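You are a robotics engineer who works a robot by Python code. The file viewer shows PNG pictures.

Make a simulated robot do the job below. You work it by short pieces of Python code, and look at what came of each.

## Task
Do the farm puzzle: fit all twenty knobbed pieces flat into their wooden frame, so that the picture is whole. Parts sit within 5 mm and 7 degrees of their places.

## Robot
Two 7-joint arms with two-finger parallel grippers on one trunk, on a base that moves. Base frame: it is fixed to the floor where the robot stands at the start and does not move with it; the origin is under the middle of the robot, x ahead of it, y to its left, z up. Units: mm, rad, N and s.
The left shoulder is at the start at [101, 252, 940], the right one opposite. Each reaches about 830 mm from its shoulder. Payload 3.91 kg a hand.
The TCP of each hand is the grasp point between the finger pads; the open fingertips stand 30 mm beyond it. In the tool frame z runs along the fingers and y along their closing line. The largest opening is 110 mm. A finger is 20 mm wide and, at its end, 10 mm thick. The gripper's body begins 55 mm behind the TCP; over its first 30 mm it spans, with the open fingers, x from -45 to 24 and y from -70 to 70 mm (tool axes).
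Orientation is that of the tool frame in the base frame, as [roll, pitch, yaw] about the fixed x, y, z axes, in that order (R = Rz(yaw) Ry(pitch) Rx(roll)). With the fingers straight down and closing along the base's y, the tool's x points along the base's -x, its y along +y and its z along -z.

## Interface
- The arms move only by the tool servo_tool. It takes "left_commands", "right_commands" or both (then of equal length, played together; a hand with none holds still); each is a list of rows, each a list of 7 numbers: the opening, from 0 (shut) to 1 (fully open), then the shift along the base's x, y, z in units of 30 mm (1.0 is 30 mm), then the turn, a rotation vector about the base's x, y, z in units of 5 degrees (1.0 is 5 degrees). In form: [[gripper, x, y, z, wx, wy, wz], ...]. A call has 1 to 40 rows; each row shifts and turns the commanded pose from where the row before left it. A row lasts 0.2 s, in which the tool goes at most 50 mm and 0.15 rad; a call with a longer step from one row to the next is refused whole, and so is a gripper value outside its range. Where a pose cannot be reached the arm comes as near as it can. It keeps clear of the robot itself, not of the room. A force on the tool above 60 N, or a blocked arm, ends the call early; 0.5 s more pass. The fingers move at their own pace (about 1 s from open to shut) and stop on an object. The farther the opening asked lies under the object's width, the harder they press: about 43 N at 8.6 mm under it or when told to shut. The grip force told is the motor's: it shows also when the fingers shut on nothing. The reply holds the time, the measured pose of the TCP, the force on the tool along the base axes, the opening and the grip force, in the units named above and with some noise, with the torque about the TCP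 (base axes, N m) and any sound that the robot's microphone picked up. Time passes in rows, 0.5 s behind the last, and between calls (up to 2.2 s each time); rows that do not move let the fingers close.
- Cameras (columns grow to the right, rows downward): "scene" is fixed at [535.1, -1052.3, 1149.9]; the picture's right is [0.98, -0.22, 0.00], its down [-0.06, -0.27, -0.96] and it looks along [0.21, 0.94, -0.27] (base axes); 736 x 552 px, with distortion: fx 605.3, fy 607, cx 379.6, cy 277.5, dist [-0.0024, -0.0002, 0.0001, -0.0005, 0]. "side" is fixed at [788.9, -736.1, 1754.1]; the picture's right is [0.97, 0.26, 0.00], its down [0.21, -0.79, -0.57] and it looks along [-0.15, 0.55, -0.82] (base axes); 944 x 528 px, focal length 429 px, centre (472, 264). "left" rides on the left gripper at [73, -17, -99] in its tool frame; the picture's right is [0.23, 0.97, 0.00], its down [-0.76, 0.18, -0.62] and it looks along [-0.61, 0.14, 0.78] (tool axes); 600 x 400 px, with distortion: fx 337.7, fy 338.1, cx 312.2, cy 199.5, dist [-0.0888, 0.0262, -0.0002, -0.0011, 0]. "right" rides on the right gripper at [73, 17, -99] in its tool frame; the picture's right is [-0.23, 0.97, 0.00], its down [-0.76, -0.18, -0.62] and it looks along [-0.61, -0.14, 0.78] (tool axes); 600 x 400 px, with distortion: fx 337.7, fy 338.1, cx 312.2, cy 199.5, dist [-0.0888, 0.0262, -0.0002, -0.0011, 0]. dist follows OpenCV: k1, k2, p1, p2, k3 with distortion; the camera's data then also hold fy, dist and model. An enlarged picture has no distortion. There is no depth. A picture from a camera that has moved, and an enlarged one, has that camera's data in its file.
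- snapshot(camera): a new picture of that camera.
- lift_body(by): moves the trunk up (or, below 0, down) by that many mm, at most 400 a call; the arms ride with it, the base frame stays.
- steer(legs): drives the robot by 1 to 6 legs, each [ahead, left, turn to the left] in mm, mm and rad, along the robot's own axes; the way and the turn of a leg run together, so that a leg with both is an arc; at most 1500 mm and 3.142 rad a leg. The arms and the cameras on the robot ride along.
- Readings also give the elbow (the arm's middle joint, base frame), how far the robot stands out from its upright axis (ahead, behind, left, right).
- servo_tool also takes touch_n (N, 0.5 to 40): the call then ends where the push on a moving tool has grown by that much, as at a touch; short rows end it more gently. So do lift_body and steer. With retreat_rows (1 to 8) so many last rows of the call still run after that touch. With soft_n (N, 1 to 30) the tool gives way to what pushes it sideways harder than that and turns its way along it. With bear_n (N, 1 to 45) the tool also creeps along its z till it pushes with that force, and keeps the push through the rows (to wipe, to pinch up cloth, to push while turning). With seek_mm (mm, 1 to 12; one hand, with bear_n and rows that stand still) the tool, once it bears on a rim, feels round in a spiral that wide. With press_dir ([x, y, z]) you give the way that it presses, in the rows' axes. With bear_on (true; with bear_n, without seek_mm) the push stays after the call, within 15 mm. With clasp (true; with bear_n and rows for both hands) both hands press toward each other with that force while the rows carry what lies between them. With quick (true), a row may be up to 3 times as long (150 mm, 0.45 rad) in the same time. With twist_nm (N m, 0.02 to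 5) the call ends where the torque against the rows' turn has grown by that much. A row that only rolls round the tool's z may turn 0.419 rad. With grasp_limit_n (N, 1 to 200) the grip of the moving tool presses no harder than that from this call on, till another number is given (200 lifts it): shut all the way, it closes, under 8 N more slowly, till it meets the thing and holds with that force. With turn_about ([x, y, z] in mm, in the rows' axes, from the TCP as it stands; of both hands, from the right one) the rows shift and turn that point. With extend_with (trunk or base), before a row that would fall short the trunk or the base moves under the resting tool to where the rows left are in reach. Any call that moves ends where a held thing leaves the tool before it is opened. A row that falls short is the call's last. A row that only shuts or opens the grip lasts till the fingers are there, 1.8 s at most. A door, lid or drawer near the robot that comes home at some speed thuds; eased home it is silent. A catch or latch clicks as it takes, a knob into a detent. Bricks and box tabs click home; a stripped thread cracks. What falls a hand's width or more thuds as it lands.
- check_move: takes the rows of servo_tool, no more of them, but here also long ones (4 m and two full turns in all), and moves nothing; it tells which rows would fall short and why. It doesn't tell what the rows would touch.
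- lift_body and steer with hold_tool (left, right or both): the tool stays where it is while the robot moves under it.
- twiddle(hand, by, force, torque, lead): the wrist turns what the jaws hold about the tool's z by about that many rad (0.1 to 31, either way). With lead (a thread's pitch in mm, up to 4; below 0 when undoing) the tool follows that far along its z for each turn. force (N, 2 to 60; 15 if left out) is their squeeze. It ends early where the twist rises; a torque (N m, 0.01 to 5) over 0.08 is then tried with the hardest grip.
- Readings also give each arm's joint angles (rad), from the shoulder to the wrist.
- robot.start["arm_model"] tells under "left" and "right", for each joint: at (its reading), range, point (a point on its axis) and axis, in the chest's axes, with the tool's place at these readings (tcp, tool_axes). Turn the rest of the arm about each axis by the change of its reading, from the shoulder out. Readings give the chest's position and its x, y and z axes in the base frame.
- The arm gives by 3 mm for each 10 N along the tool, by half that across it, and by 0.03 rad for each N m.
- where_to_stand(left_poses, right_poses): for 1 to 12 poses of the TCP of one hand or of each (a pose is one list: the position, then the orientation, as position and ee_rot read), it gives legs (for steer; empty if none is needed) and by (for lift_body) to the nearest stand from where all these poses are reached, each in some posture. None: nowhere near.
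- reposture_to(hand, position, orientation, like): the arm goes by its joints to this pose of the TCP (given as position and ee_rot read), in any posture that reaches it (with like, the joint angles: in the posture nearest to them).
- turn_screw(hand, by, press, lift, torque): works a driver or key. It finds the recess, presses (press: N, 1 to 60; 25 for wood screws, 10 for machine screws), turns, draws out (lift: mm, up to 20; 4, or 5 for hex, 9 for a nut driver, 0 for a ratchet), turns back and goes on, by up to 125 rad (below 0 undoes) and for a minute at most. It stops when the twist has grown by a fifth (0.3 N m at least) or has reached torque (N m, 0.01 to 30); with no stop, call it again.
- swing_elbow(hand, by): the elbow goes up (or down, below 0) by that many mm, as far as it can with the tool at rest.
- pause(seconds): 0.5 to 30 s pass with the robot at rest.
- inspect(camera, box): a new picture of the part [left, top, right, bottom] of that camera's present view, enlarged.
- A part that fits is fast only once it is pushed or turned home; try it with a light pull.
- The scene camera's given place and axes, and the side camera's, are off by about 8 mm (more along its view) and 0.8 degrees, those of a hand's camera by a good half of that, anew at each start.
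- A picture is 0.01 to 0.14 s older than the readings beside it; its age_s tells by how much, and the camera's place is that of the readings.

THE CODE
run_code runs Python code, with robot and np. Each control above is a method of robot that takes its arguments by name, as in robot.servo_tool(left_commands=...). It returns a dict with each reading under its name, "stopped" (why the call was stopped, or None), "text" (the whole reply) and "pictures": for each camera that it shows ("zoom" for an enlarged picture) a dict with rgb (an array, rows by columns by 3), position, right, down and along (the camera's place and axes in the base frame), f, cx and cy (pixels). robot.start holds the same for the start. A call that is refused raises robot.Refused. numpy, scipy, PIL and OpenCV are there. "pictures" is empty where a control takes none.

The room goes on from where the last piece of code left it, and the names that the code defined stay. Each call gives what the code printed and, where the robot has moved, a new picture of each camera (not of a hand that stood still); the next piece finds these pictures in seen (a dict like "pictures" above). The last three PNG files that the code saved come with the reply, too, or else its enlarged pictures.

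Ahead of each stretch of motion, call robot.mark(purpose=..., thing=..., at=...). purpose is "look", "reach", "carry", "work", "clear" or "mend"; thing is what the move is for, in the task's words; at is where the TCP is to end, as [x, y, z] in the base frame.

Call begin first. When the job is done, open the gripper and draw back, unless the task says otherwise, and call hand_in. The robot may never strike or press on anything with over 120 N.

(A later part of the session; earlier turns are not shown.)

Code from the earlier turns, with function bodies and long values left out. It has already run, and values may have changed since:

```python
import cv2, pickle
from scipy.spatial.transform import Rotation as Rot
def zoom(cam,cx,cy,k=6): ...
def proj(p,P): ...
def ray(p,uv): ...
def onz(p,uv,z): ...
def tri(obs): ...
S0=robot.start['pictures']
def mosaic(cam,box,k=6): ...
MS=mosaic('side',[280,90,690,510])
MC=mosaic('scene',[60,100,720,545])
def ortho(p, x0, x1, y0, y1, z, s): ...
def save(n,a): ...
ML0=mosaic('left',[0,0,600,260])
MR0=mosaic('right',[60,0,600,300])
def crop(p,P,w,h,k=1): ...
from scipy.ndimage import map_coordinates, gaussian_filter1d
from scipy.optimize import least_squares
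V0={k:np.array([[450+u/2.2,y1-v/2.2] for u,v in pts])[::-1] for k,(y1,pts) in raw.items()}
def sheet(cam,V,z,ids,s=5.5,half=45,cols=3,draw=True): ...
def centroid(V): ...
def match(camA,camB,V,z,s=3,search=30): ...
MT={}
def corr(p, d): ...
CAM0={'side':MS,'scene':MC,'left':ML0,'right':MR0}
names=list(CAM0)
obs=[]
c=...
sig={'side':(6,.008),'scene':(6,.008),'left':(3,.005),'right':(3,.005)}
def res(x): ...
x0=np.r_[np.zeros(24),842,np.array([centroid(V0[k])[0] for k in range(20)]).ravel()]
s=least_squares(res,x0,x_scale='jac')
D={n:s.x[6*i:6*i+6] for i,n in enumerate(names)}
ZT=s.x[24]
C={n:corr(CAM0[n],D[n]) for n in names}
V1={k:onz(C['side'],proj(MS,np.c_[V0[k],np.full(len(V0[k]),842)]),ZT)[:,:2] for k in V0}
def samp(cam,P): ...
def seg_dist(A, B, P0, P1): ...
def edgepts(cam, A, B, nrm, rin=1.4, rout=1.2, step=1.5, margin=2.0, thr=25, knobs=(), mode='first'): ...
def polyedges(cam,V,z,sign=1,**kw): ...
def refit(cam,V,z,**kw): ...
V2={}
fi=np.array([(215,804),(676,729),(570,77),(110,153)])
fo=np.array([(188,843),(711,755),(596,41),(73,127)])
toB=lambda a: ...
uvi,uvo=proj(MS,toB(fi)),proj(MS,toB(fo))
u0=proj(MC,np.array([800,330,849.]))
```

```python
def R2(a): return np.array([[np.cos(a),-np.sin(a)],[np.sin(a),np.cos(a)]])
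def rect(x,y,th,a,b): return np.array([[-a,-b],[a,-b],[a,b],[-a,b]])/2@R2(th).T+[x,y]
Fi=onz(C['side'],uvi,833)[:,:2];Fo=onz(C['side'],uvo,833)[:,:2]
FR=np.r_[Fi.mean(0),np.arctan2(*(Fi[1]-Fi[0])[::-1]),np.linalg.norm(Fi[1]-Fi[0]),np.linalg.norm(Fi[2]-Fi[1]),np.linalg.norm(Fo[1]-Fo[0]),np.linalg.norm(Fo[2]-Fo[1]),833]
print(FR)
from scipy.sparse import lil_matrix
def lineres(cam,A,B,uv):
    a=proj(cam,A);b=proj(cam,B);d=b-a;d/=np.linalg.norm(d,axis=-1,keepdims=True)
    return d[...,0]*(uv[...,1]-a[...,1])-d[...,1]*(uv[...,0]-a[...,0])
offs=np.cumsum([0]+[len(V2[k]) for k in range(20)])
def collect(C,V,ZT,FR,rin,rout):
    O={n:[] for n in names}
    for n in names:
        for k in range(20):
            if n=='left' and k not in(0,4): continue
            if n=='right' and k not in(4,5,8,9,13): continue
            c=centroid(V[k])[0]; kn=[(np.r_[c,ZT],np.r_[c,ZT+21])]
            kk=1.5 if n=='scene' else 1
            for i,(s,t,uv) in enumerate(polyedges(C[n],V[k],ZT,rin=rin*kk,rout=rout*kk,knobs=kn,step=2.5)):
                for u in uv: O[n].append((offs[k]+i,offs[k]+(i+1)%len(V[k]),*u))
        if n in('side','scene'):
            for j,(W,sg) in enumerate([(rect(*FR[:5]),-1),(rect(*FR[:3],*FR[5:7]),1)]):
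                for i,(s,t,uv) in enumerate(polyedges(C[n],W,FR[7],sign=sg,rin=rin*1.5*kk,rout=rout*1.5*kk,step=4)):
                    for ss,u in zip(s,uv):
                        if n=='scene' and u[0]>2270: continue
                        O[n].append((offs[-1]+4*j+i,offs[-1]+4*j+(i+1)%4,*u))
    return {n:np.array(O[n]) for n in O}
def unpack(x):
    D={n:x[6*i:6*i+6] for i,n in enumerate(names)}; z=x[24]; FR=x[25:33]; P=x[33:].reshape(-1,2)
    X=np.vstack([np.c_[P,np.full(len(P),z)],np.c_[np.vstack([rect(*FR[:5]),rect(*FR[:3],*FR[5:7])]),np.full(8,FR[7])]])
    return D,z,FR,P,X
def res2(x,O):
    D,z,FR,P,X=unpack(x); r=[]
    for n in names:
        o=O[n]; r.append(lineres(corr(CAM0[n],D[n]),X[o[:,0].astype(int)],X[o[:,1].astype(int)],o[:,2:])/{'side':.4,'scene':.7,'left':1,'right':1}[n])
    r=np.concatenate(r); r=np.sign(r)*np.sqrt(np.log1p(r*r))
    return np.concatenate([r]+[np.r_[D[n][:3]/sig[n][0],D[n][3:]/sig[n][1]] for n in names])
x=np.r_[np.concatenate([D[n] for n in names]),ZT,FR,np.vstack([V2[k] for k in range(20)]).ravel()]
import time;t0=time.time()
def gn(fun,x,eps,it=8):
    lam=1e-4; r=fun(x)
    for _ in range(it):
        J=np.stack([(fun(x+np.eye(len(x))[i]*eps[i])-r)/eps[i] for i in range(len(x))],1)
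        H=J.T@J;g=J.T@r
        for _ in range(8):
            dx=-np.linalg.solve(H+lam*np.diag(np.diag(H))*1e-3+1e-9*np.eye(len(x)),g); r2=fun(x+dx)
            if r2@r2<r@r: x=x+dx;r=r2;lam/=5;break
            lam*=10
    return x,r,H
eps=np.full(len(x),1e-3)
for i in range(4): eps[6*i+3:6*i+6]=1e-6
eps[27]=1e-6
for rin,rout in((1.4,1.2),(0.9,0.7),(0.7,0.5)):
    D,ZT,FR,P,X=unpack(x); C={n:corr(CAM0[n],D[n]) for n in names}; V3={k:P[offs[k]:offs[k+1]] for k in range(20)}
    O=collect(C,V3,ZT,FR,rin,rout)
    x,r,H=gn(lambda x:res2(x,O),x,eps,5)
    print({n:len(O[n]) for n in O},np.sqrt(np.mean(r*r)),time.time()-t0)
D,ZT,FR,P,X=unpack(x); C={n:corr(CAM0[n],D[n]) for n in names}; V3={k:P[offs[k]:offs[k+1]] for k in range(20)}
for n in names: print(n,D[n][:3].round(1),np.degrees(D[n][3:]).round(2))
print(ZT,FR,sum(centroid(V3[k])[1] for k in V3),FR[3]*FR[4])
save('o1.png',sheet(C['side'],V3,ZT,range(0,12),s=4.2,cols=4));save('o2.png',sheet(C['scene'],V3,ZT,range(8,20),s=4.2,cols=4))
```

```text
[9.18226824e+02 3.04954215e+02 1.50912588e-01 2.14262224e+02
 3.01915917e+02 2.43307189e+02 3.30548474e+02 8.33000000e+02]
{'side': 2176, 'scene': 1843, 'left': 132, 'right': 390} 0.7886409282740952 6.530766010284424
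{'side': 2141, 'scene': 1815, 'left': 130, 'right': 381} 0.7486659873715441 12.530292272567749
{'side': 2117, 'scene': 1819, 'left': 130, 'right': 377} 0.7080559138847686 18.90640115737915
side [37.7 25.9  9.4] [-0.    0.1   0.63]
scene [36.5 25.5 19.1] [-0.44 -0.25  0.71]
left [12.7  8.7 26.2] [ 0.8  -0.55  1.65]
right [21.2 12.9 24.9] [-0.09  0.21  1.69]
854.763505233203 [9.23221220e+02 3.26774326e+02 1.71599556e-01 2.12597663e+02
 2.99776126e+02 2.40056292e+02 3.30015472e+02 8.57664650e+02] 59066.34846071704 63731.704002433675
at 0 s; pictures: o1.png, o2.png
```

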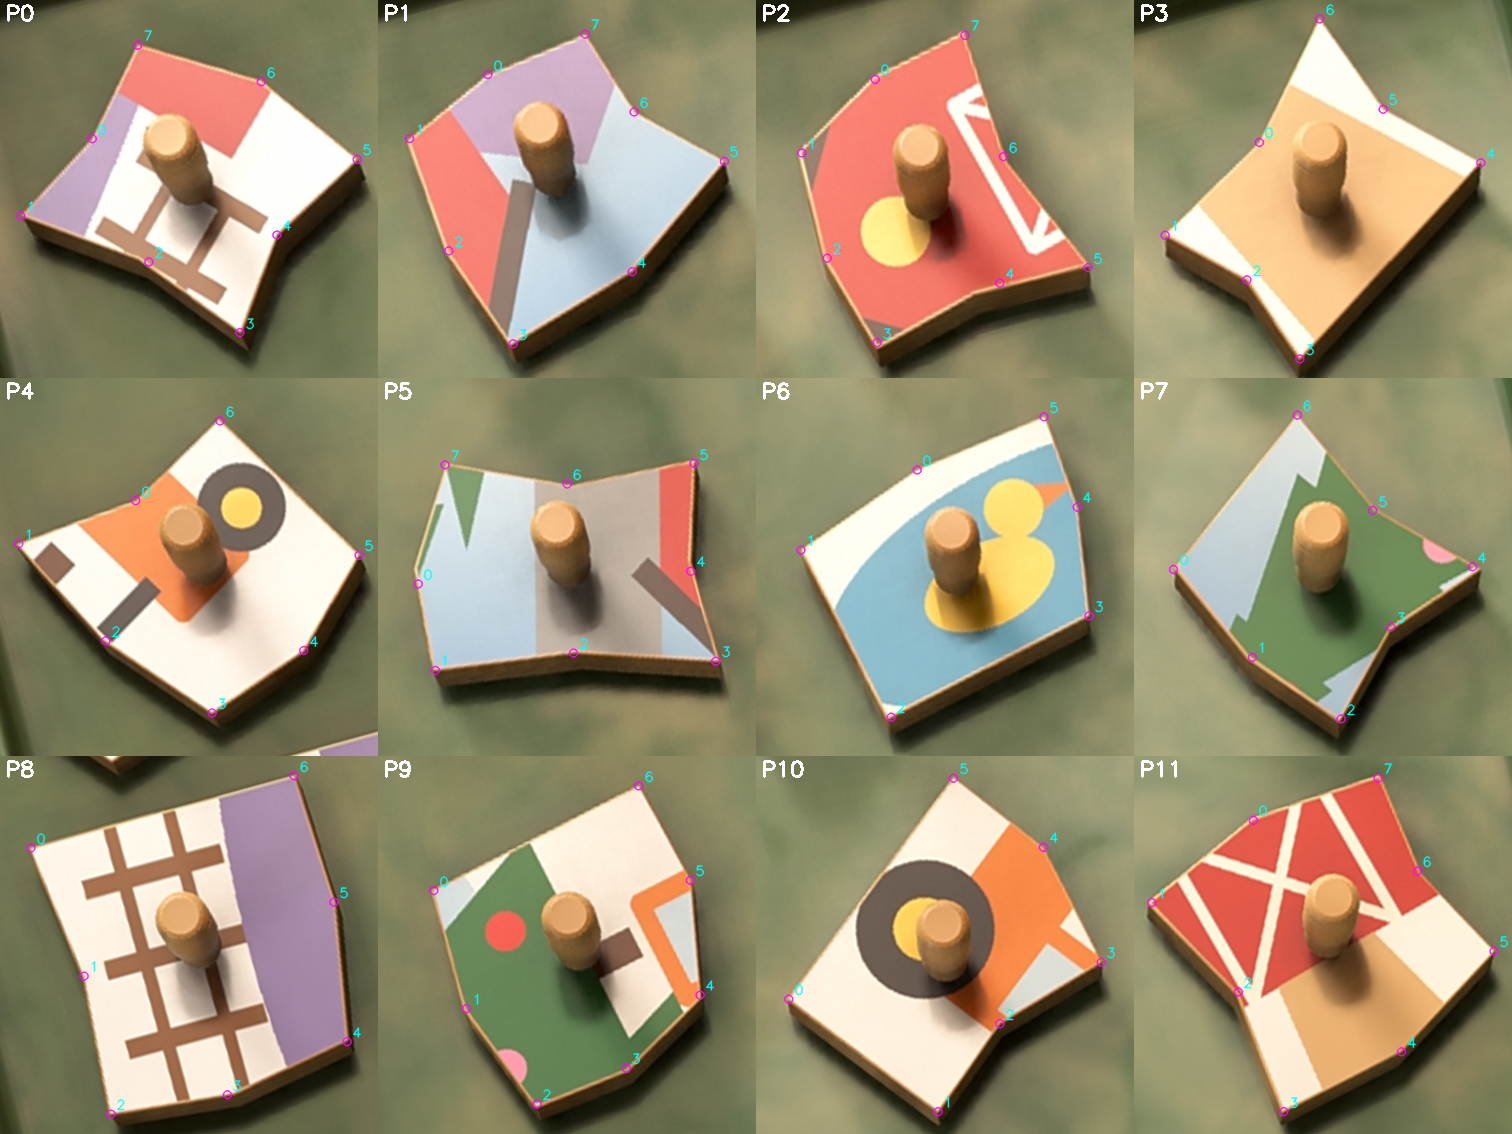

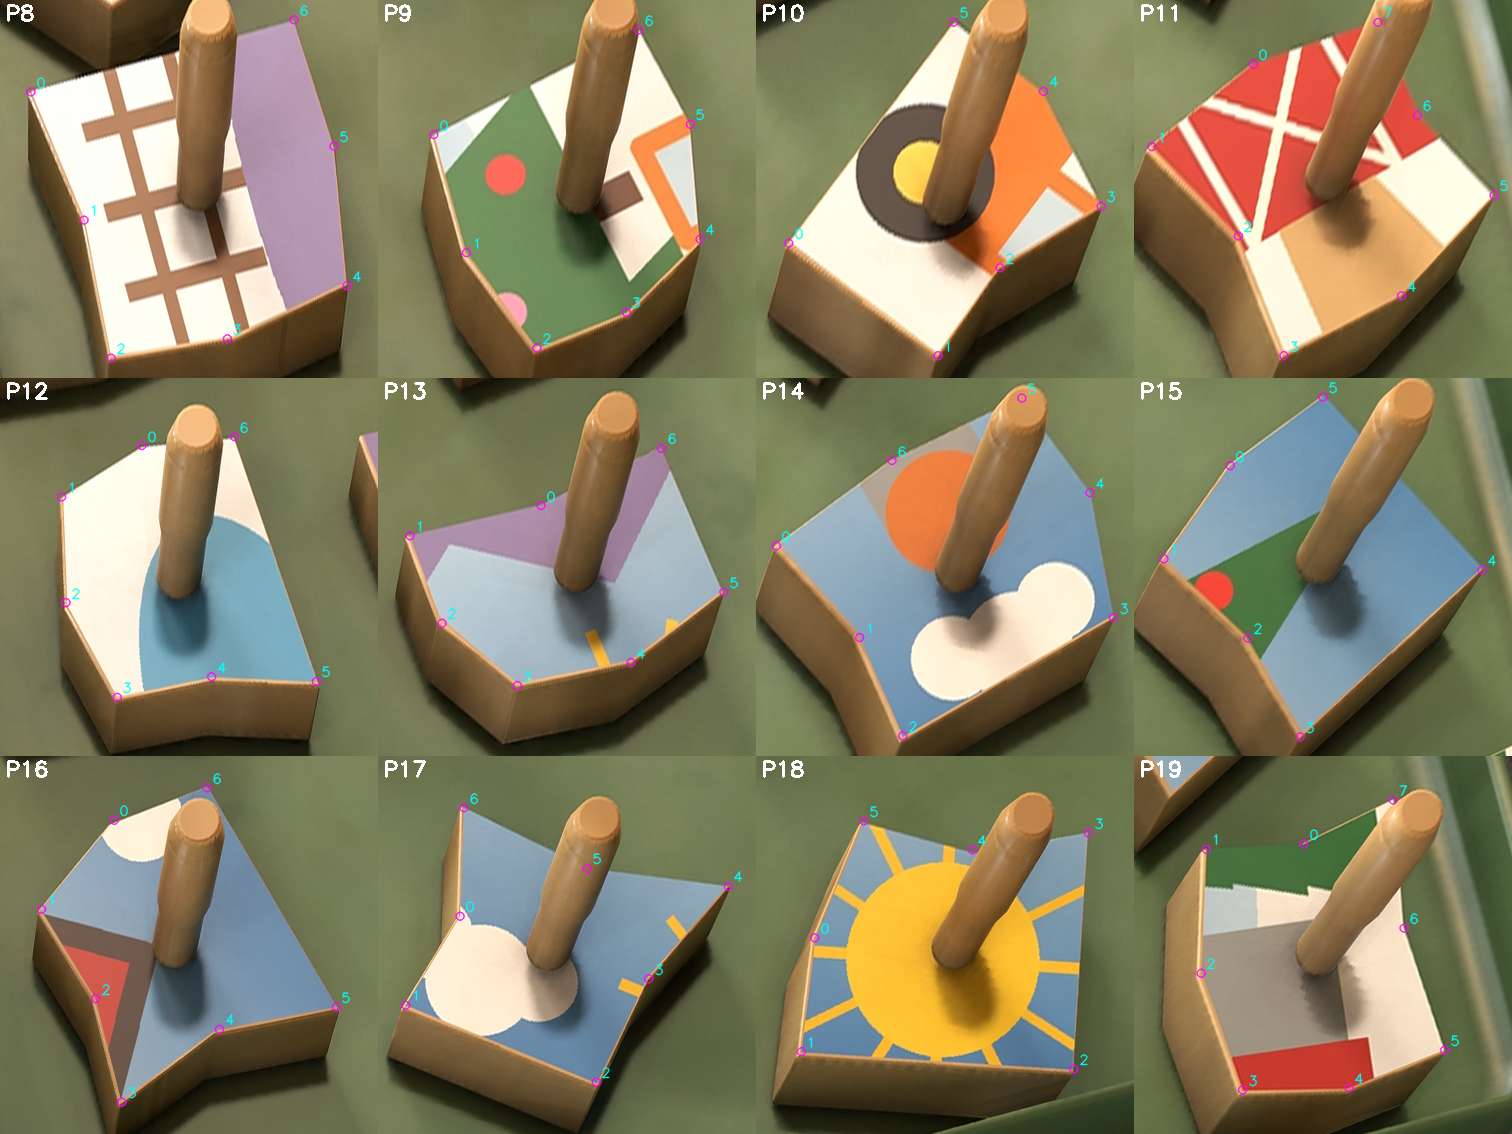

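```python
def regauge(C,CAM0,sig):
    def tr(g):
        R=Rot.from_rotvec([0,0,g[3]]).as_matrix(); c0=np.array([700,-200,840.])
        return (lambda P:(P-c0)@R.T*(1+g[4])+c0+g[:3]),R
    def rs(g):
        T,R=tr(g); r=[]
        for n in C:
            A=R@np.c_[C[n]['right'],C[n]['down'],C[n]['along']];A0=np.c_[CAM0[n]['right'],CAM0[n]['down'],CAM0[n]['along']]
            r+=[(T(C[n]['position'])-CAM0[n]['position'])/sig[n][0],Rot.from_matrix(A@A0.T).as_rotvec()/sig[n][1]]
        return np.concatenate(r)
    g=least_squares(rs,np.zeros(5),x_scale=[1,1,1,.001,.001]).x; T,R=tr(g)
    print(g,rs(g).round(1))
    return T,R,g
T,Rg,g=regauge(C,CAM0,sig)
for n in C:
    C[n]['position']=T(C[n]['position'])
    for a in('right','down','along'): C[n][a]=Rg@C[n][a]
V3={k:T(np.c_[V3[k],np.full(len(V3[k]),ZT)])[:,:2] for k in V3}
ZT=T(np.array([0,0,ZT]))[2]
FR=FR.copy();p=T(np.r_[FR[:2],FR[7]]);FR[:2]=p[:2];FR[7]=p[2];FR[2]+=g[3];FR[3:7]*=1+g[4]
print(ZT,FR)
# corners (vertex indices) of each piece
CORN={0:[1,3,5,7],1:[1,3,5,7],2:[1,3,5,7],3:[1,3,4,6],4:[1,3,5,6],5:[1,3,5,7],6:[1,2,3,5],7:[0,2,4,6],8:[0,2,4,6],9:[0,2,4,6],10:[0,1,3,5],11:[1,3,5,7],12:[1,3,5,6],13:[1,3,5,6],14:[0,2,3,5],15:[1,3,4,5],16:[1,3,5,6],17:[1,2,4,6],18:[1,2,3,5],19:[1,3,5,7]}
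def sides(k):
    n=len(V3[k]);c=CORN[k];out=[]
    for j in range(4):
        a,b=c[j],c[(j+1)%4]; out.append([(a+i)%n for i in range((b-a)%n+1)])
    return out
def desc(k,s):
    P=V3[k][s];d=P[-1]-P[0];L=np.linalg.norm(d);d=d/L
    return (L,)+((((P[1]-P[0])@d),float(d[1]*(P[1]-P[0])[0]-d[0]*(P[1]-P[0])[1])) if len(s)==3 else (L/2,0))
for k in range(20): print(k,[tuple(np.round(desc(k,s),1).tolist()) for s in sides(k)])
```

```text
[-1.58774990e+01 -1.97749963e+01 -2.78453674e+01 -2.52421910e-02
  1.10326886e-02] [ 1.7 -0.4 -1.4 -0.   0.2 -1.8 -0.3  0.  -0.9 -1.  -0.5 -1.6 -0.7 -0.2
  0.8  2.8 -2.   0.7 -0.   0.4  0.3 -0.3  0.7  0.8]
827.0810189557984 [9.23176767e+02 3.06945250e+02 1.46357365e-01 2.14943187e+02
 3.03083463e+02 2.42704758e+02 3.33656430e+02 8.30014171e+02]
0 [(59.8, 32.4, -4.7), (50.3, 24.5, -5.8), (59.6, 29.1, 6.0), (49.8, 24.7, -3.7)]
1 [(55.4, 28.4, 3.8), (67.2, 33.1, 5.6), (45.4, 24.1, -5.9), (49.2, 25.1, 3.6)]
2 [(49.1, 25.8, 3.7), (53.9, 32.6, -3.6), (63.3, 33.1, -5.5), (48.4, 23.7, 4.0)]
3 [(44.0, 21.7, -5.4), (64.2, 32.1, 0.0), (52.0, 26.1, -6.0), (64.0, 32.6, -5.5)]
4 [(61.9, 31.2, 3.8), (51.9, 26.0, 5.9), (46.5, 23.3, 0.0), (56.8, 27.3, -5.8)]
5 [(67.5, 33.4, -3.1), (47.9, 22.2, -3.6), (60.0, 30.6, -4.8), (49.5, 28.9, 5.1)]
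6 [(45.7, 22.9, 0.0), (53.5, 26.8, 0.0), (49.2, 26.2, 3.0), (66.8, 32.9, 3.4)]
7 [(54.1, 28.3, 3.2), (48.4, 24.5, -5.4), (55.8, 27.0, -5.5), (47.7, 23.8, 0.0)]
8 [(66.9, 33.2, -3.4), (59.4, 28.2, 3.8), (65.3, 33.5, 3.5), (65.7, 32.8, 0.0)]
9 [(57.1, 29.0, 5.3), (47.2, 22.7, 4.8), (52.5, 27.2, 5.6), (55.3, 27.7, 0.0)]
10 [(45.0, 22.5, 0.0), (53.2, 25.3, -5.6), (56.8, 30.3, 6.5), (66.3, 33.2, 0.0)]
11 [(59.5, 29.3, -6.1), (63.6, 31.2, 5.7), (50.1, 26.3, -4.6), (62.1, 31.2, 5.6)]
12 [(50.1, 24.8, 5.8), (48.1, 23.1, -3.1), (62.2, 31.1, 0.0), (44.0, 21.7, 5.3)]
13 [(44.3, 21.6, 6.0), (54.6, 27.2, 6.3), (37.7, 18.9, 0.0), (64.1, 31.9, -3.5)]
14 [(54.9, 29.5, -4.5), (58.2, 29.1, 0.0), (57.3, 30.0, 6.4), (69.0, 34.5, 3.3)]
15 [(54.0, 27.4, -4.4), (59.4, 29.7, 0.0), (56.5, 28.3, 0.0), (54.6, 27.4, 4.4)]
16 [(50.3, 24.9, -3.7), (56.5, 28.6, -6.5), (61.2, 30.6, 0.0), (49.5, 22.7, 6.9)]
17 [(49.5, 24.7, 0.0), (56.9, 27.7, -3.5), (66.4, 33.8, -5.5), (49.6, 25.3, -6.5)]
18 [(65.7, 32.8, 0.0), (56.9, 28.5, 0.0), (54.1, 27.7, -5.6), (57.6, 30.3, 4.1)]
19 [(58.6, 29.3, 5.7), (49.6, 25.3, 4.5), (61.5, 30.7, -3.7), (46.6, 23.6, -4.7)]
at 0 s; pictures: none, as the robot has not moved
```

```python
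GRID=[[10,4,3,12,6],[9,19,11,0,8],[7,5,2,1,13],[15,14,16,17,18]]
CELL={GRID[i][j]:(i,j) for i in range(4) for j in range(5)}
ROT={}
def sd(k,r,m): return sides(k)[(m+r)%4]
for i in range(4):
  for j in range(5):
    k=GRID[i][j];best=[]
    for r in range(4):
        e=0
        for m,border in enumerate([j==0,i==3,j==4,i==0]): e+=100*((len(sd(k,r,m))==2)!=border)
        for m,(ii,jj) in((0,(i,j-1)),(3,(i-1,j))):
            if ii<0 or jj<0: continue
            q=GRID[ii][jj];a=desc(k,sd(k,r,m));b=desc(q,sd(q,ROT[q],(m+2)%4))
            e+=abs(a[0]-b[0])+2*abs(a[2]+b[2])
        best.append(e)
    ROT[k]=int(np.argmin(best)); print(k,np.round(sorted(best)[:2],1),end=' | ')
# shared nodes
NODE={}
def cellnodes(k):
    i,j=CELL[k];cs=[('c',i,j),('c',i+1,j),('c',i+1,j+1),('c',i,j+1)];ms=[('a',i,j),('b',i+1,j),('a',i,j+1),('b',i,j)]
    out={}
    for m in range(4):
        s=sd(k,ROT[k],m); out[s[0]]=cs[m]
        if len(s)==3: out[s[1]]=ms[m]
    return [out[t] for t in range(len(V3[k]))]
CN={k:cellnodes(k) for k in range(20)}
keys=sorted({n for k in CN for n in CN[k]}); KI={n:i for i,n in enumerate(keys)}
def n0(n):
    t,i,j=n; return [(i+.5*(t=='a'))*53-106,(j+.5*(t=='b'))*60.4-151]
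def rigid(A,B):
    a,b=A.mean(0),B.mean(0);H=(A-a).T@(B-b);th=np.arctan2(H[0,1]-H[1,0],H[0,0]+H[1,1]);return np.r_[b-R2(th)@a,th]
def ap(p,V): return V@R2(p[2]).T+p[:2]
def inv(p): return np.r_[-R2(-p[2])@p[:2],-p[2]]
def inset(V,d):
    t=np.roll(V,-1,0)-V;t/=np.linalg.norm(t,axis=1,keepdims=True);n=np.c_[-t[:,1],t[:,0]];m=np.roll(n,1,0)
    return V+d*(n+m)/(1+(n*m).sum(1))[:,None]
N0=np.array([n0(n) for n in keys])
def nodes(x):
    N=x[3:3+2*len(keys)].reshape(-1,2).copy()
    for q,(t,i,j) in enumerate(keys):
        if t=='c':
            if i in(0,4): N[q,0]=x[0]/2*(1 if i else -1)
            if j in(0,5): N[q,1]=x[1]/2*(1 if j else -1)
    return N
def res3(x):
    N=nodes(x);PO=x[3+2*len(keys):].reshape(-1,3);r=[]
    for k in range(20):
        W=inset(N[[KI[n] for n in CN[k]]],x[2]);Q=ap(PO[k],V3[k]-centroid(V3[k])[0])
        t=np.roll(W,-1,0)-W;t/=np.linalg.norm(t,axis=1,keepdims=True);n=np.c_[t[:,1],-t[:,0]];Q2=np.roll(Q,-1,0)
        r+=[((Q*.8+Q2*.2-W)*n).sum(1),((Q*.2+Q2*.8-W)*n).sum(1)]
    return np.concatenate(r+[1e-4*(x[3:3+2*len(keys)]-N0.ravel())])
x3=np.r_[212,302,1,N0.ravel(),np.concatenate([rigid(V3[k]-centroid(V3[k])[0],N0[[KI[n] for n in CN[k]]]) for k in range(20)])]
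x3,r,_=gn(res3,x3,np.full(len(x3),1e-5),12)
print('\nW,H,inset',x3[:3],'rms',r[:-2*len(keys)].std(),np.abs(r).max())
N=nodes(x3);PO=x3[3+2*len(keys):].reshape(-1,3)
for k in range(20): print(k,CELL[k],PO[k,:2].round(1),'turn',round((np.degrees(PO[k,2]+FR[2])+180)%360-180,1))
s=4;Wd,Hd=350*s,260*s
bb,aa=np.meshgrid(175-(np.arange(Wd)+.5)/s,130-(np.arange(Hd)+.5)/s);Q=np.stack([aa,bb],-1)
def remapP(cam,P): 
    uv=proj(cam,P).astype(np.float32);return cv2.remap(cam['rgb'],uv[...,0],uv[...,1],cv2.INTER_CUBIC)
im=remapP(C['side'],np.dstack([ap(FR[:3],Q),np.full(aa.shape,FR[7])]))
for k in range(20):
    Wp=ap(PO[k],V3[k]-centroid(V3[k])[0]);m=np.zeros(aa.shape,np.uint8)
    cv2.fillPoly(m,[np.round(np.c_[(175-Wp[:,1])*s,(130-Wp[:,0])*s]).astype(np.int32)],1)
    pi=remapP(C['side'],np.dstack([ap(inv(PO[k]),Q)+centroid(V3[k])[0],np.full(aa.shape,ZT)]));im[m>0]=pi[m>0]
save('o1.png',im)
```

```text
10 [  0 200] | 4 [  1.4 223.3] | 3 [  0.4 208.8] | 12 [2.000e-01 2.068e+02] | 6 [  1.4 211.7] | 9 [  0.7 204.4] | 19 [ 1.3 43. ] | 11 [ 1.7 15.4] | 0 [ 0.7 26.4] | 8 [  2.6 229.8] | 7 [  1.7 209. ] | 5 [ 5.  32.5] | 2 [ 2.7 34.3] | 1 [ 2.5 23. ] | 13 [  2.4 249.6] | 15 [  2.7 211.7] | 14 [  2.3 239.7] | 16 [  2.3 229.7] | 17 [  1.8 233.3] | 18 [  3.6 235.8] | 
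W,H,inset [214.76378018 303.24791157   1.04169333] rms 0.16336914930501564 0.5712145919219467
0 (1, 3) [-28.9  55.3] turn -140.1
1 (2, 3) [29.3 56.9] turn 64.8
2 (2, 2) [27.2 -0.8] turn 160.7
3 (0, 2) [-84.   -2.1] turn -127.4
4 (0, 1) [-77.2 -59.9] turn 144.2
5 (2, 1) [ 25.  -64.2] turn 99.5
6 (0, 4) [-81.4 119.4] turn -107.8
7 (2, 0) [  25.6 -124.5] turn 137.8
8 (1, 4) [-25.  117.4] turn -5.5
9 (1, 0) [ -27.9 -122.9] turn 162.4
10 (0, 0) [ -83.  -117.9] turn 46.9
11 (1, 2) [-29.2   0.1] turn -110.3
12 (0, 3) [-83.2  58.6] turn 170.8
13 (2, 4) [ 28.9 118.8] turn 76.8
14 (3, 1) [ 76.8 -58.7] turn 69.9
15 (3, 0) [  79.  -122.2] turn -32.4
16 (3, 2) [81.8  2.8] turn -20.7
17 (3, 3) [80.4 60.3] turn 122.2
18 (3, 4) [ 80.2 119.3] turn 103.6
19 (1, 1) [-24.4 -61. ] turn -178.5
at 0 s; pictures: o1.png
```

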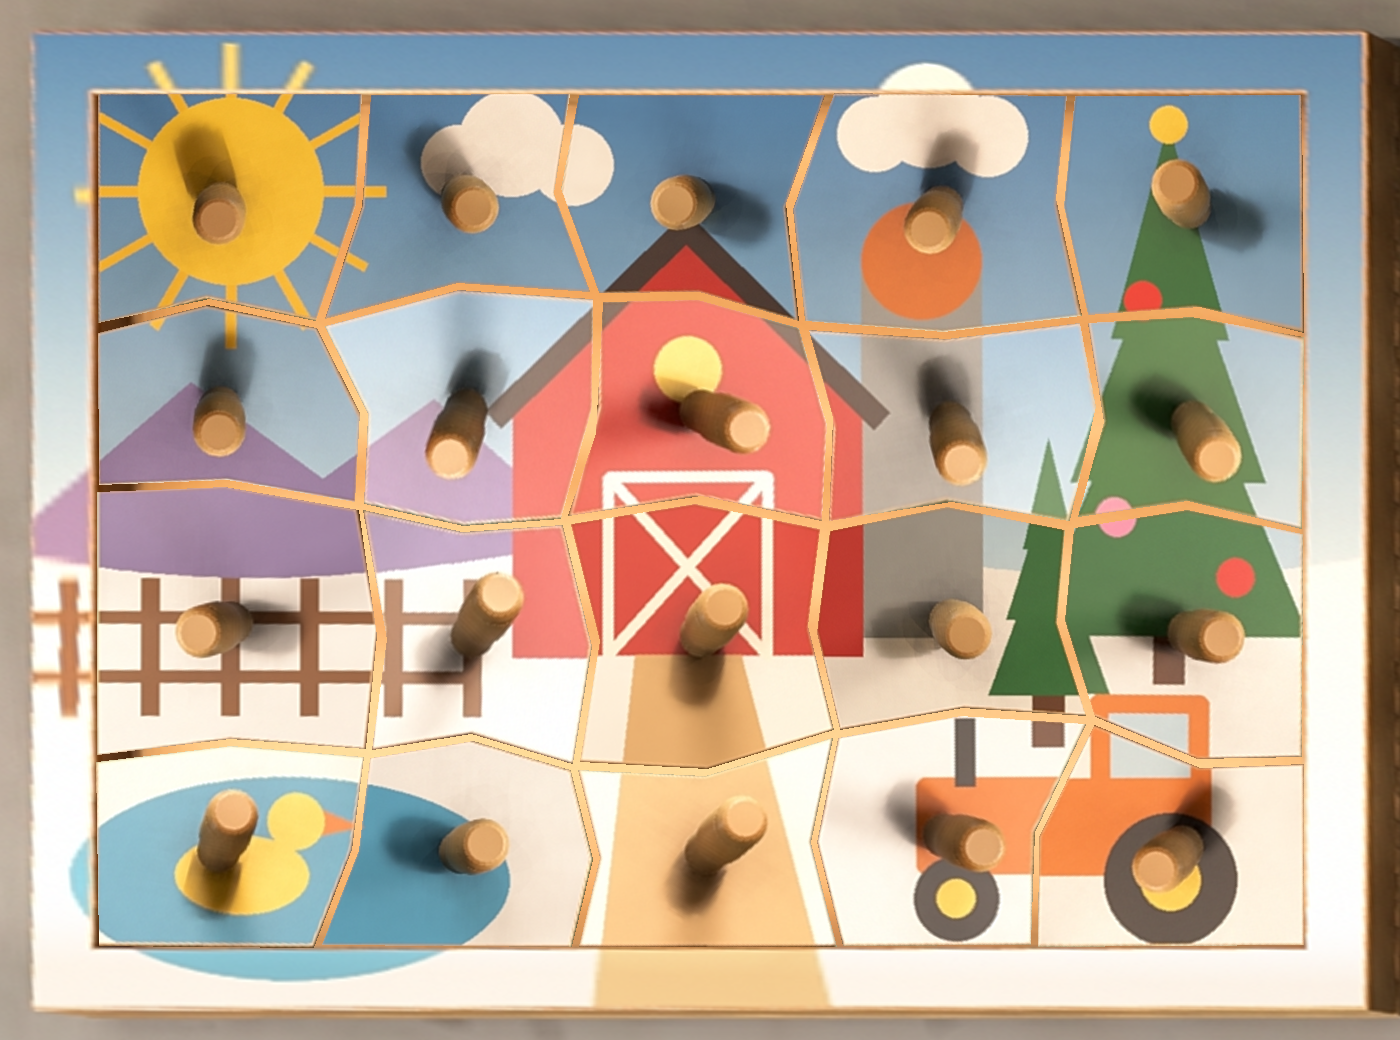

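```python
PICK={k:centroid(V3[k])[0] for k in range(20)}
PLACE={k:ap(FR[:3],PO[k,:2]) for k in range(20)}
pickle.dump(dict(V3=V3,PO=PO,FR=FR,ZT=ZT,x3=x3,C={n:{a:b for a,b in C[n].items() if a not in('rgb','_f')} for n in C}),open('geo0.pkl','wb'))
def pose(xy,z,yaw=0): return [float(xy[0]),float(xy[1]),float(z),np.pi,0,float(np.pi+yaw)]
def wts(**kw):
    try:
        r=robot.where_to_stand(**kw); return r['text']
    except robot.Refused as e: return 'REF '+str(e)
for k in (10,6,15,18,11,2):
    print(k,PLACE[k].round(0),'L',wts(left_poses=[pose(PLACE[k],860)]))
    print(k,PLACE[k].round(0),'R',wts(right_poses=[pose(PLACE[k],860)]))
for k in (0,3,16,19):
    print(k,PICK[k].round(0),'L',wts(left_poses=[pose(PICK[k],860)]))
    print(k,PICK[k].round(0),'R',wts(right_poses=[pose(PICK[k],860)]))
z1=robot.inspect(camera='side',box=[200,130,440,380]);z2=robot.inspect(camera='side',box=[300,0,800,280])
```

```text
10 [858. 178.] L legs: [[150.0, -150.0, 0.0], [0.0, 0.0, -0.524]]
by: 0.0
10 [858. 178.] R legs: [[75.0, 150.0, 0.0], [0.0, 0.0, 1.047]]
by: 0.0
6 [825. 413.] L legs: [[75.0, 225.0, 0.0], [0.0, 0.0, -1.047]]
by: 0.0
6 [825. 413.] R legs: [[300.0, 825.0, 0.0]]
by: 0.0
15 [1019.  198.] L legs: None
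by: None
15 [1019.  198.] R legs: [[750.0, 900.0, 0.0]]
by: 0.0
18 [985. 437.] L legs: [[450.0, 825.0, 0.0], [0.0, 0.0, -1.047]]
by: 0.0
18 [985. 437.] R legs: [[450.0, 825.0, 0.0]]
by: 0.0
11 [894. 303.] L legs: [[75.0, 225.0, 0.0], [0.0, 0.0, -1.047]]
by: 0.0
11 [894. 303.] R legs: [[375.0, 825.0, 0.0]]
by: 0.0
2 [950. 310.] L legs: [[450.0, 825.0, 0.0], [0.0, 0.0, -1.571]]
by: 0.0
2 [950. 310.] R legs: [[450.0, 825.0, 0.0]]
by: 0.0
0 [ 545. -190.] L legs: [[75.0, -150.0, 0.0]]
by: 0.0
0 [ 545. -190.] R legs: []
by: 0.0
3 [ 835. -121.] L legs: [[150.0, -150.0, 0.0], [0.0, 0.0, -0.524]]
by: 0.0
3 [ 835. -121.] R legs: [[75.0, 0.0, 0.0], [0.0, 0.0, 1.047]]
by: 0.0
16 [ 638. -577.] L legs: [[150.0, -525.0, 0.0]]
by: 0.0
16 [ 638. -577.] R legs: [[75.0, -150.0, 0.0]]
by: 0.0
19 [ 939. -528.] L legs: [[225.0, -600.0, 0.0], [0.0, 0.0, -0.524]]
by: 0.0
19 [ 939. -528.] R legs: [[225.0, -525.0, 0.0], [0.0, 0.0, 1.047]]
by: 0.0
at 0 s; pictures: scene, side, 155_zoom.png, 156_zoom.png
```

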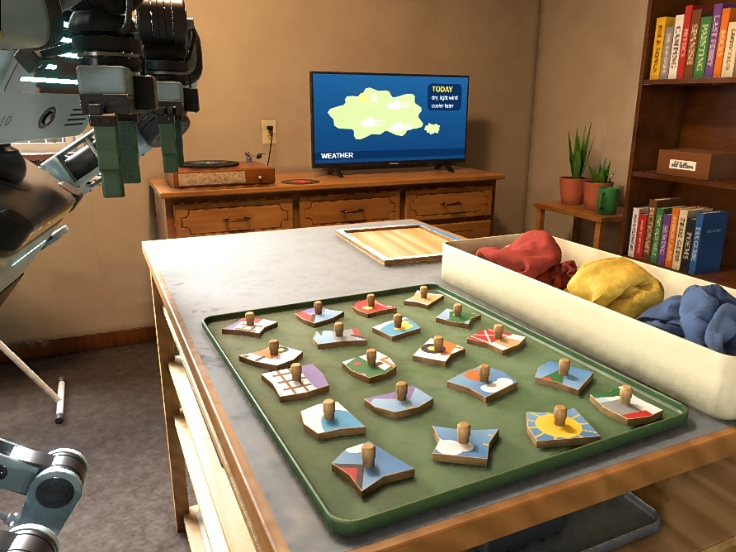

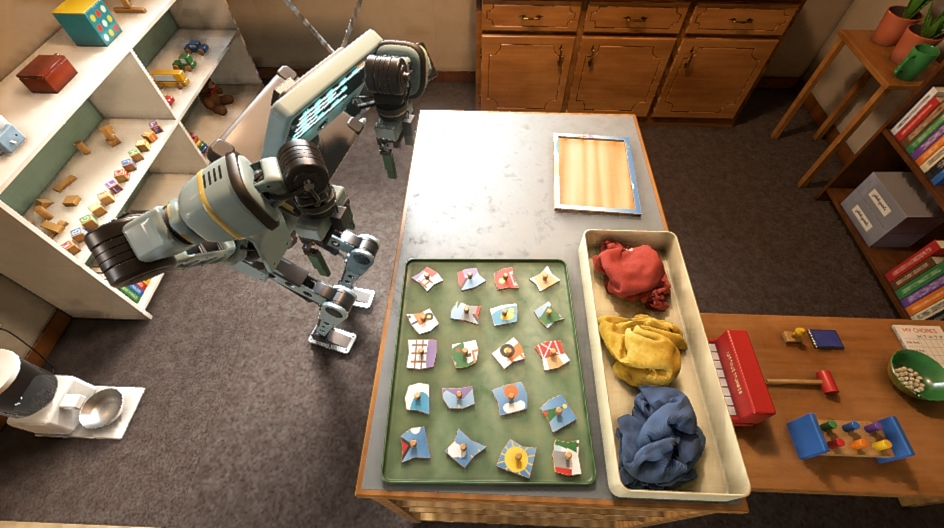

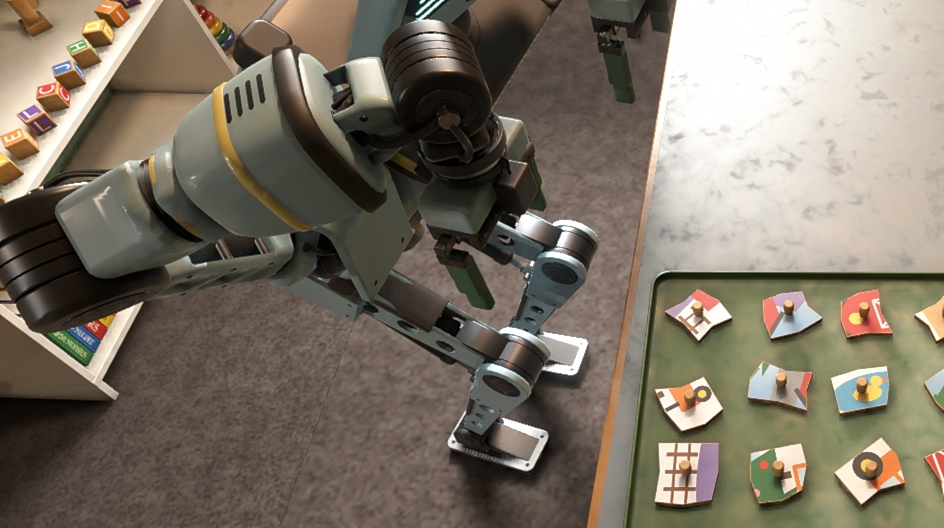

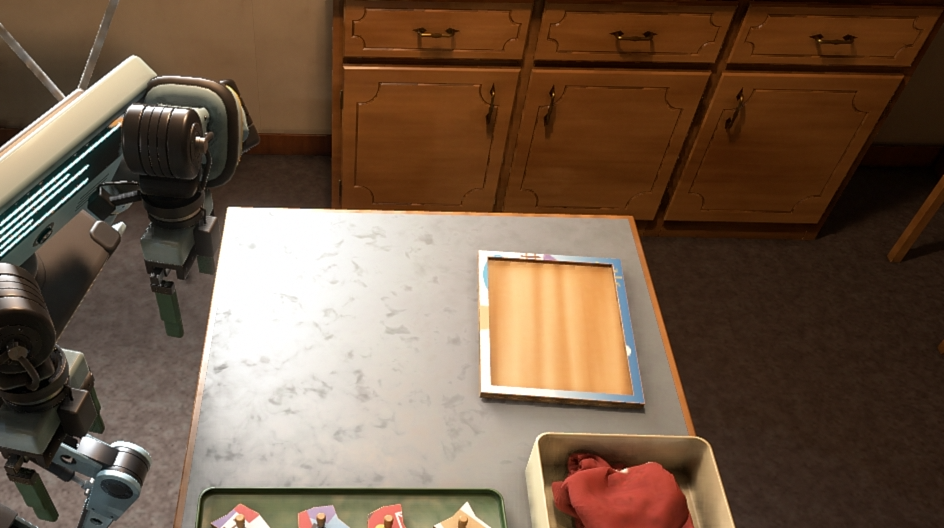

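```python
def adj(p,n):
    # put the calibrated pose on any picture of a fixed camera
    q=dict(p); q.pop('_f',None)
    for a in('position','right','down','along'): q[a]=C[n][a]
    q['cx']=p['cx']-0.5;q['cy']=p['cy']-0.5
    return q
sd0,sc0=adj(S0['side'],'side'),adj(S0['scene'],'scene')
print('corner NL',tri([(sd0,(418,110)),(sc0,(141,241))]))
for uv in [(418,110),(357,493),(637,114)]: print(onz(sd0,uv,816))
print('sideboard foot',onz(sd0,(640,123),0),onz(sd0,(735,126),0),'wall',onz(sd0,(450,83),0),'toy shelf',onz(sd0,(150,318),0),onz(sd0,(262,110),0),'mixer',onz(sd0,(145,390),0),onz(sd0,(125,438),0))
Z1=adj(z1['pictures']['zoom'],'side')
print('feet',[onz(Z1,uv,10).round(0) for uv in[(548,432),(532,470),(449,450),(589,340),(578,377)]])
zk=adj(robot.inspect(camera='scene',box=[0,330,260,552])['pictures']['zoom'],'scene')
zb=adj(robot.inspect(camera='scene',box=[0,0,300,330])['pictures']['zoom'],'scene')
```

```text
corner NL (array([304.16987236, 476.58780657, 817.11960023]), [2.3747068554905777, 2.374706855490554])
[300.88136954 479.28890204 816.        ]
[ 557.59462026 -687.48975531  816.        ]
[1047.74335356  639.94375329  816.        ]
sideboard foot [ 1.28718954e+03  1.75964781e+03 -2.27373675e-13] [1874.28303825 1873.2805791     0.        ] wall [ -13.77270076 1893.6919501     0.        ] toy shelf [-846.43456557 -208.93346543    0.        ] [-1136.8009461   1301.85826697     0.        ] mixer [-648.55017887 -501.65386784    0.        ] [-599.28828879 -682.77164514    0.        ]
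feet [array([100., -63.,  10.]), array([ 102., -150.,   10.]), array([ -83., -150.,   10.]), array([102., 169.,  10.]), array([113.,  75.,  10.])]
at 0 s; pictures: 158_zoom.png, 159_zoom.png
```

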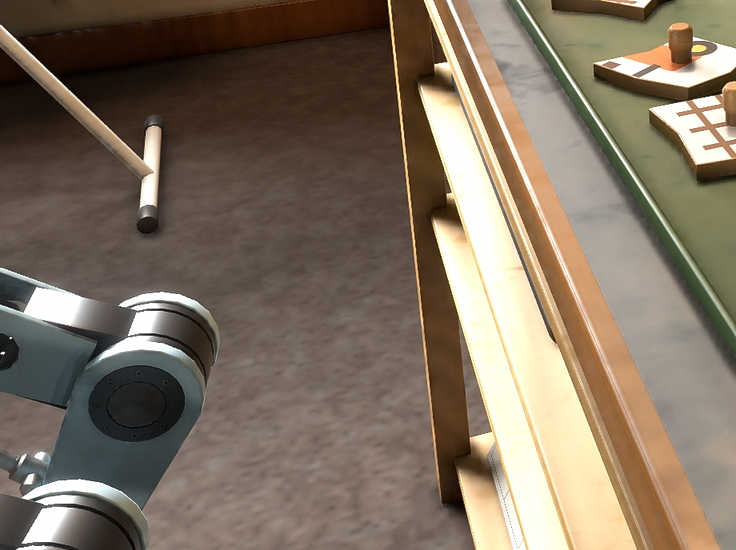

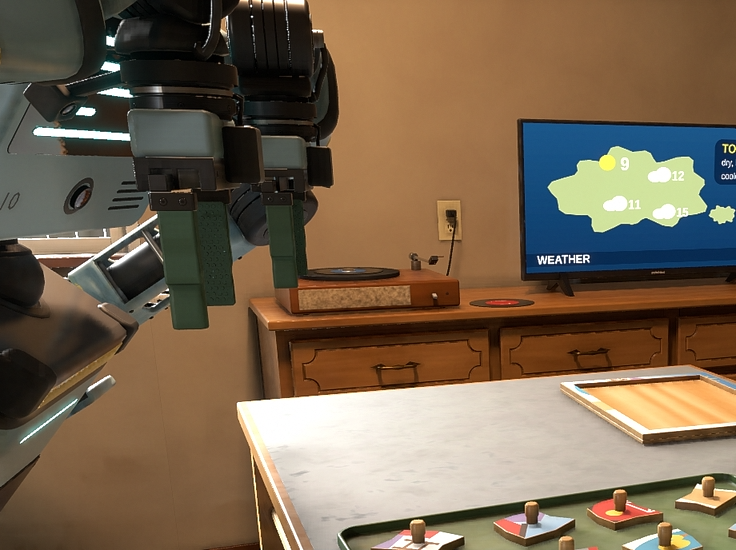

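```python
print('knee',tri([(zk,(137,403)),(Z1,(563,272))]))
EU=np.array([0.9767,0.2148]);EV=np.array([-0.2148,0.9767]);U0=397.
def uvof(p): return np.array([p[:2]@EU-U0,p[:2]@EV])
def xyof(u,v): return (u+U0)*EU+v*EV
AM=robot.start['arm_model']
def fk(q,hand='left',jac=False):
    m=AM[hand];R=np.eye(3);t=np.zeros(3);pts=[];axs=[]
    for i in range(7):
        p=np.array(m['point'][i]);a=np.array(m['axis'][i]);a=a/np.linalg.norm(a)
        pts.append(R@p+t);axs.append(R@a)
        th=q[i]-m['at'][i];K=np.array([[0,-a[2],a[1]],[a[2],0,-a[0]],[-a[1],a[0],0]]);Ri=np.eye(3)+np.sin(th)*K+(1-np.cos(th))*K@K
        t=R@(p-Ri@p)+t;R=R@Ri
    P=R@np.array(m['tcp'])+t;A=R@np.array(m['tool_axes']).T
    if jac:
        pts=np.array(pts);axs=np.array(axs);return P,A,np.vstack([np.cross(axs,P-pts).T,axs.T]),pts
    return P,A
print(fk(AM['left']['at']))
q=np.array(AM['left']['at'])
for e in (0.035,0.2,0.4,0.6,0.8,1.0,1.4):
    qq=q.copy();qq[3]=e;P,A,J,pts=fk(qq,jac=True);print(e,np.linalg.norm(pts[5]-pts[1]).round(1),np.linalg.norm(pts[6]-pts[5]).round(1),np.linalg.norm(P-pts[5]).round(1))
P,A,J,pts=fk(np.zeros(7),jac=True);print(P.round(),A.round(2),pts.round(),J[3:].T.round(2))
for k in range(20): print(k,CELL[k],uvof(PICK[k]).round(),uvof(PLACE[k]).round())
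print(np.round(np.linalg.norm([0]),1),robot.check_move(left_commands=[[1,0,0,0,0,0,1]])['text'])
```

```text
knee (array([159.69585923,  85.84383702, 406.99936007]), [2.6881694765285866, 2.6881694765286195])
(array([194.4,  -6.8, 310.4]), array([[-7.774e-01,  0.000e+00,  6.290e-01],
       [ 0.000e+00,  1.000e+00,  1.000e-04],
       [-6.290e-01,  1.000e-04, -7.774e-01]]))
0.035 640.8 55.0 190.0
0.2 642.7 55.0 190.0
0.4 639.1 55.0 190.0
0.6 629.1 55.0 190.0
0.8 612.8 55.0 190.0
1.0 590.5 55.0 190.0
1.4 528.4 55.0 190.0
[  20.  252. -830.] [[-1. -0.  0.]
 [-0.  1.  0.]
 [-0.  0. -1.]] [[  20.  182.    0.]
 [  20.  252.    0.]
 [  20.  252. -100.]
 [  50.  252. -333.]
 [  20.  252. -431.]
 [  20.  252. -640.]
 [  20.  252. -695.]] [[ 0. -1.  0.]
 [ 1.  0. -0.]
 [ 0. -0.  1.]
 [ 0. -1. -0.]
 [-0.  0.  1.]
 [ 0. -1. -0.]
 [-0. -0.  1.]]
0 (1, 3) [  95. -302.] [546. 159.]
1 (2, 3) [ 201. -301.] [604. 156.]
2 (2, 2) [ 292. -299.] [598.  99.]
3 (0, 2) [ 393. -298.] [487. 105.]
4 (0, 1) [  94. -425.] [489.  47.]
5 (2, 1) [ 195. -398.] [591.  36.]
6 (0, 4) [ 289. -400.] [498. 226.]
7 (2, 0) [ 392. -399.] [587. -24.]
8 (1, 4) [  99. -506.] [554. 220.]
9 (1, 0) [ 197. -504.] [534. -19.]
10 (0, 0) [ 298. -500.] [480. -10.]
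11 (1, 2) [ 395. -501.] [541. 104.]
12 (0, 3) [ 100. -607.] [492. 166.]
13 (2, 4) [ 187. -604.] [608. 218.]
14 (3, 1) [ 300. -602.] [643.  38.]
15 (3, 0) [ 397. -631.] [641. -26.]
16 (3, 2) [ 103. -701.] [652.  99.]
17 (3, 3) [ 202. -707.] [655. 156.]
18 (3, 4) [ 309. -722.] [659. 215.]
19 (1, 1) [ 407. -718.] [542.  42.]
0.0 every row is in reach
at 0 s; pictures: scene, side
```

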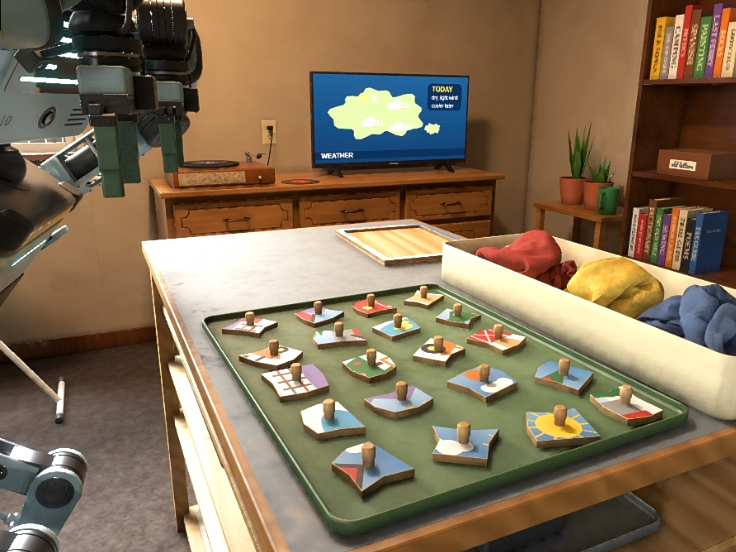

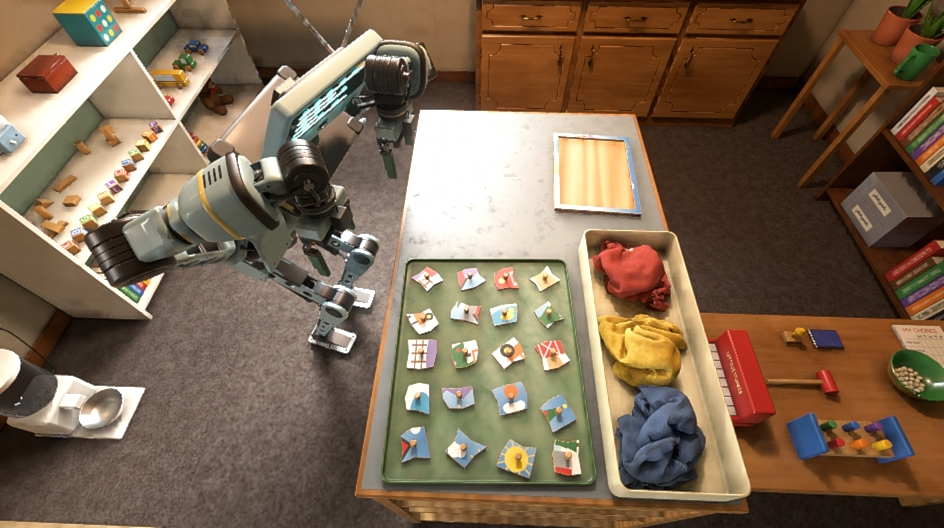

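```python
print('bin rim corner',tri([(sd0,(581,233)),(sc0,(443,244))]))
for uv in [(579,238),(609,490),(590,230),(668,232)]: print(uvof(onz(sd0,uv,900)).round())
for uv in [(406,262),(383,482),(565,262),(596,483)]: print('tray',uvof(onz(sd0,uv,828)).round())
def Rz(a): return Rot.from_rotvec([0,0,a]).as_matrix()
def Ry(a): return Rot.from_rotvec([0,a,0]).as_matrix()
def toolR(psi,tau):
    # psi: azimuth of the tool's x (camera side); tau: lean, fingers pointing toward psi
    return Rz(psi)@Ry(-tau)@np.diag([1.,-1,-1])
LIM=np.array(AM['left']['range'])
def ik(P,A,q0,it=60,qref=None):
    q=q0.copy();mid=LIM.mean(1);half=(LIM[:,1]-LIM[:,0])/2
    for _ in range(it):
        p,a,J,pts=fk(q,jac=True);e=np.r_[(P-p)/300,Rot.from_matrix(A@a.T).as_rotvec()];J=J.copy();J[:3]/=300
        Ji=J.T@np.linalg.inv(J@J.T+1e-3*np.eye(6));xn=(q-mid)/half
        g=-0.15*xn**5/half*(1 if _<it-8 else 0)
        dq=Ji@e+(np.eye(7)-Ji@J)@g;dq*=min(1,0.4/np.abs(dq).max());q=np.clip(q+dq,LIM[:,0],LIM[:,1])
    p,a,J,pts=fk(q,jac=True)
    return q,np.linalg.norm(P-p)+200*np.linalg.norm(Rot.from_matrix(A@a.T).as_rotvec()),pts
TURN={k:(PO[k,2]+FR[2]+np.pi)%(2*np.pi)-np.pi for k in range(20)}
HE=np.arctan2(EU[1],EU[0])
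def chest(us,vs,phi,z,lean):
    h=HE-np.pi/2+phi;R=Rz(h)@Ry(lean);sh=np.r_[xyof(us,vs),z];return sh-R@[20,252,0],R
def solve(ch,knob,A,q0):
    P=np.r_[knob,842]-A[:,2]*18
    return ik(ch[1].T@(P-ch[0]),ch[1].T@A,q0)
for z,lean in((940,.68),(1040,.5),(1140,.3)):
  ch=chest(35,-130,.25,z,lean);print('z',z)
  for k in (10,6,11,15,18):
    sh=xyof(35,-130);d=PLACE[k]-sh;psi=np.arctan2(d[1],d[0])
    q,e,pts=solve(ch,PLACE[k],toolR(psi,np.radians(20)),np.array([2.2,1.1,-1.2,.7,1.5,-1.2,0]))
    print(k,q.round(2),round(e,1),'elbow z',(ch[1]@pts[3]+ch[0])[2].round())
```

```text
bin rim corner (array([905.1642571 ,  -4.41820716, 889.6943305 ]), [2.59805707031666, 2.598057070316408])
[ 474. -221.]
[ 462. -784.]
[ 505. -195.]
[ 701. -196.]
tray [  35. -256.]
tray [  50. -772.]
tray [ 450. -245.]
tray [ 459. -763.]
z 940
10 [ 2.11  2.53 -1.27  1.98  1.46 -1.55 -2.1 ] 0.0 elbow z 984.0
6 [ 2.35  2.57 -1.21  1.44  1.18 -1.7  -2.45] 36.2 elbow z 925.0
11 [ 2.09  2.51 -1.32  1.57  1.45 -1.48 -2.32] 0.0 elbow z 988.0
15 [ 1.93  2.13 -1.23  1.26  1.5  -1.41 -2.47] 0.0 elbow z 998.0
18 [ 2.05  1.92 -0.66  0.25  0.85 -1.45 -3.  ] 13.8 elbow z 983.0
z 1040
10 [ 1.78  2.54 -1.58  2.03  1.38 -1.15 -1.98] 0.0 elbow z 1114.0
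6 [ 1.77  2.57 -1.76  1.5   1.6  -1.03 -2.29] 74.9 elbow z 1113.0
11 [ 1.85  2.52 -1.63  1.61  1.46 -1.15 -2.23] 0.0 elbow z 1093.0
15 [ 1.84  2.12 -1.55  1.31  1.5  -1.17 -2.4 ] 0.0 elbow z 1075.0
18 [ 2.12  1.97 -1.52  0.3   1.42 -1.24 -2.98] 0.0 elbow z 1037.0
z 1140
10 [ 1.38  2.37 -1.86  1.98  1.22 -0.75 -1.73] 0.0 elbow z 1235.0
6 [ 1.56  2.52 -2.08  1.43  1.65 -0.71 -2.23] 0.0 elbow z 1205.0
11 [ 1.61  2.4  -1.94  1.56  1.45 -0.82 -2.12] 0.0 elbow z 1188.0
15 [ 1.68  2.04 -1.87  1.26  1.55 -0.89 -2.35] 0.0 elbow z 1155.0
18 [ 2.12  1.99 -2.15  0.33  1.81 -1.02 -2.95] 11.1 elbow z 1096.0
at 0 s; pictures: none, as the robot has not moved
```

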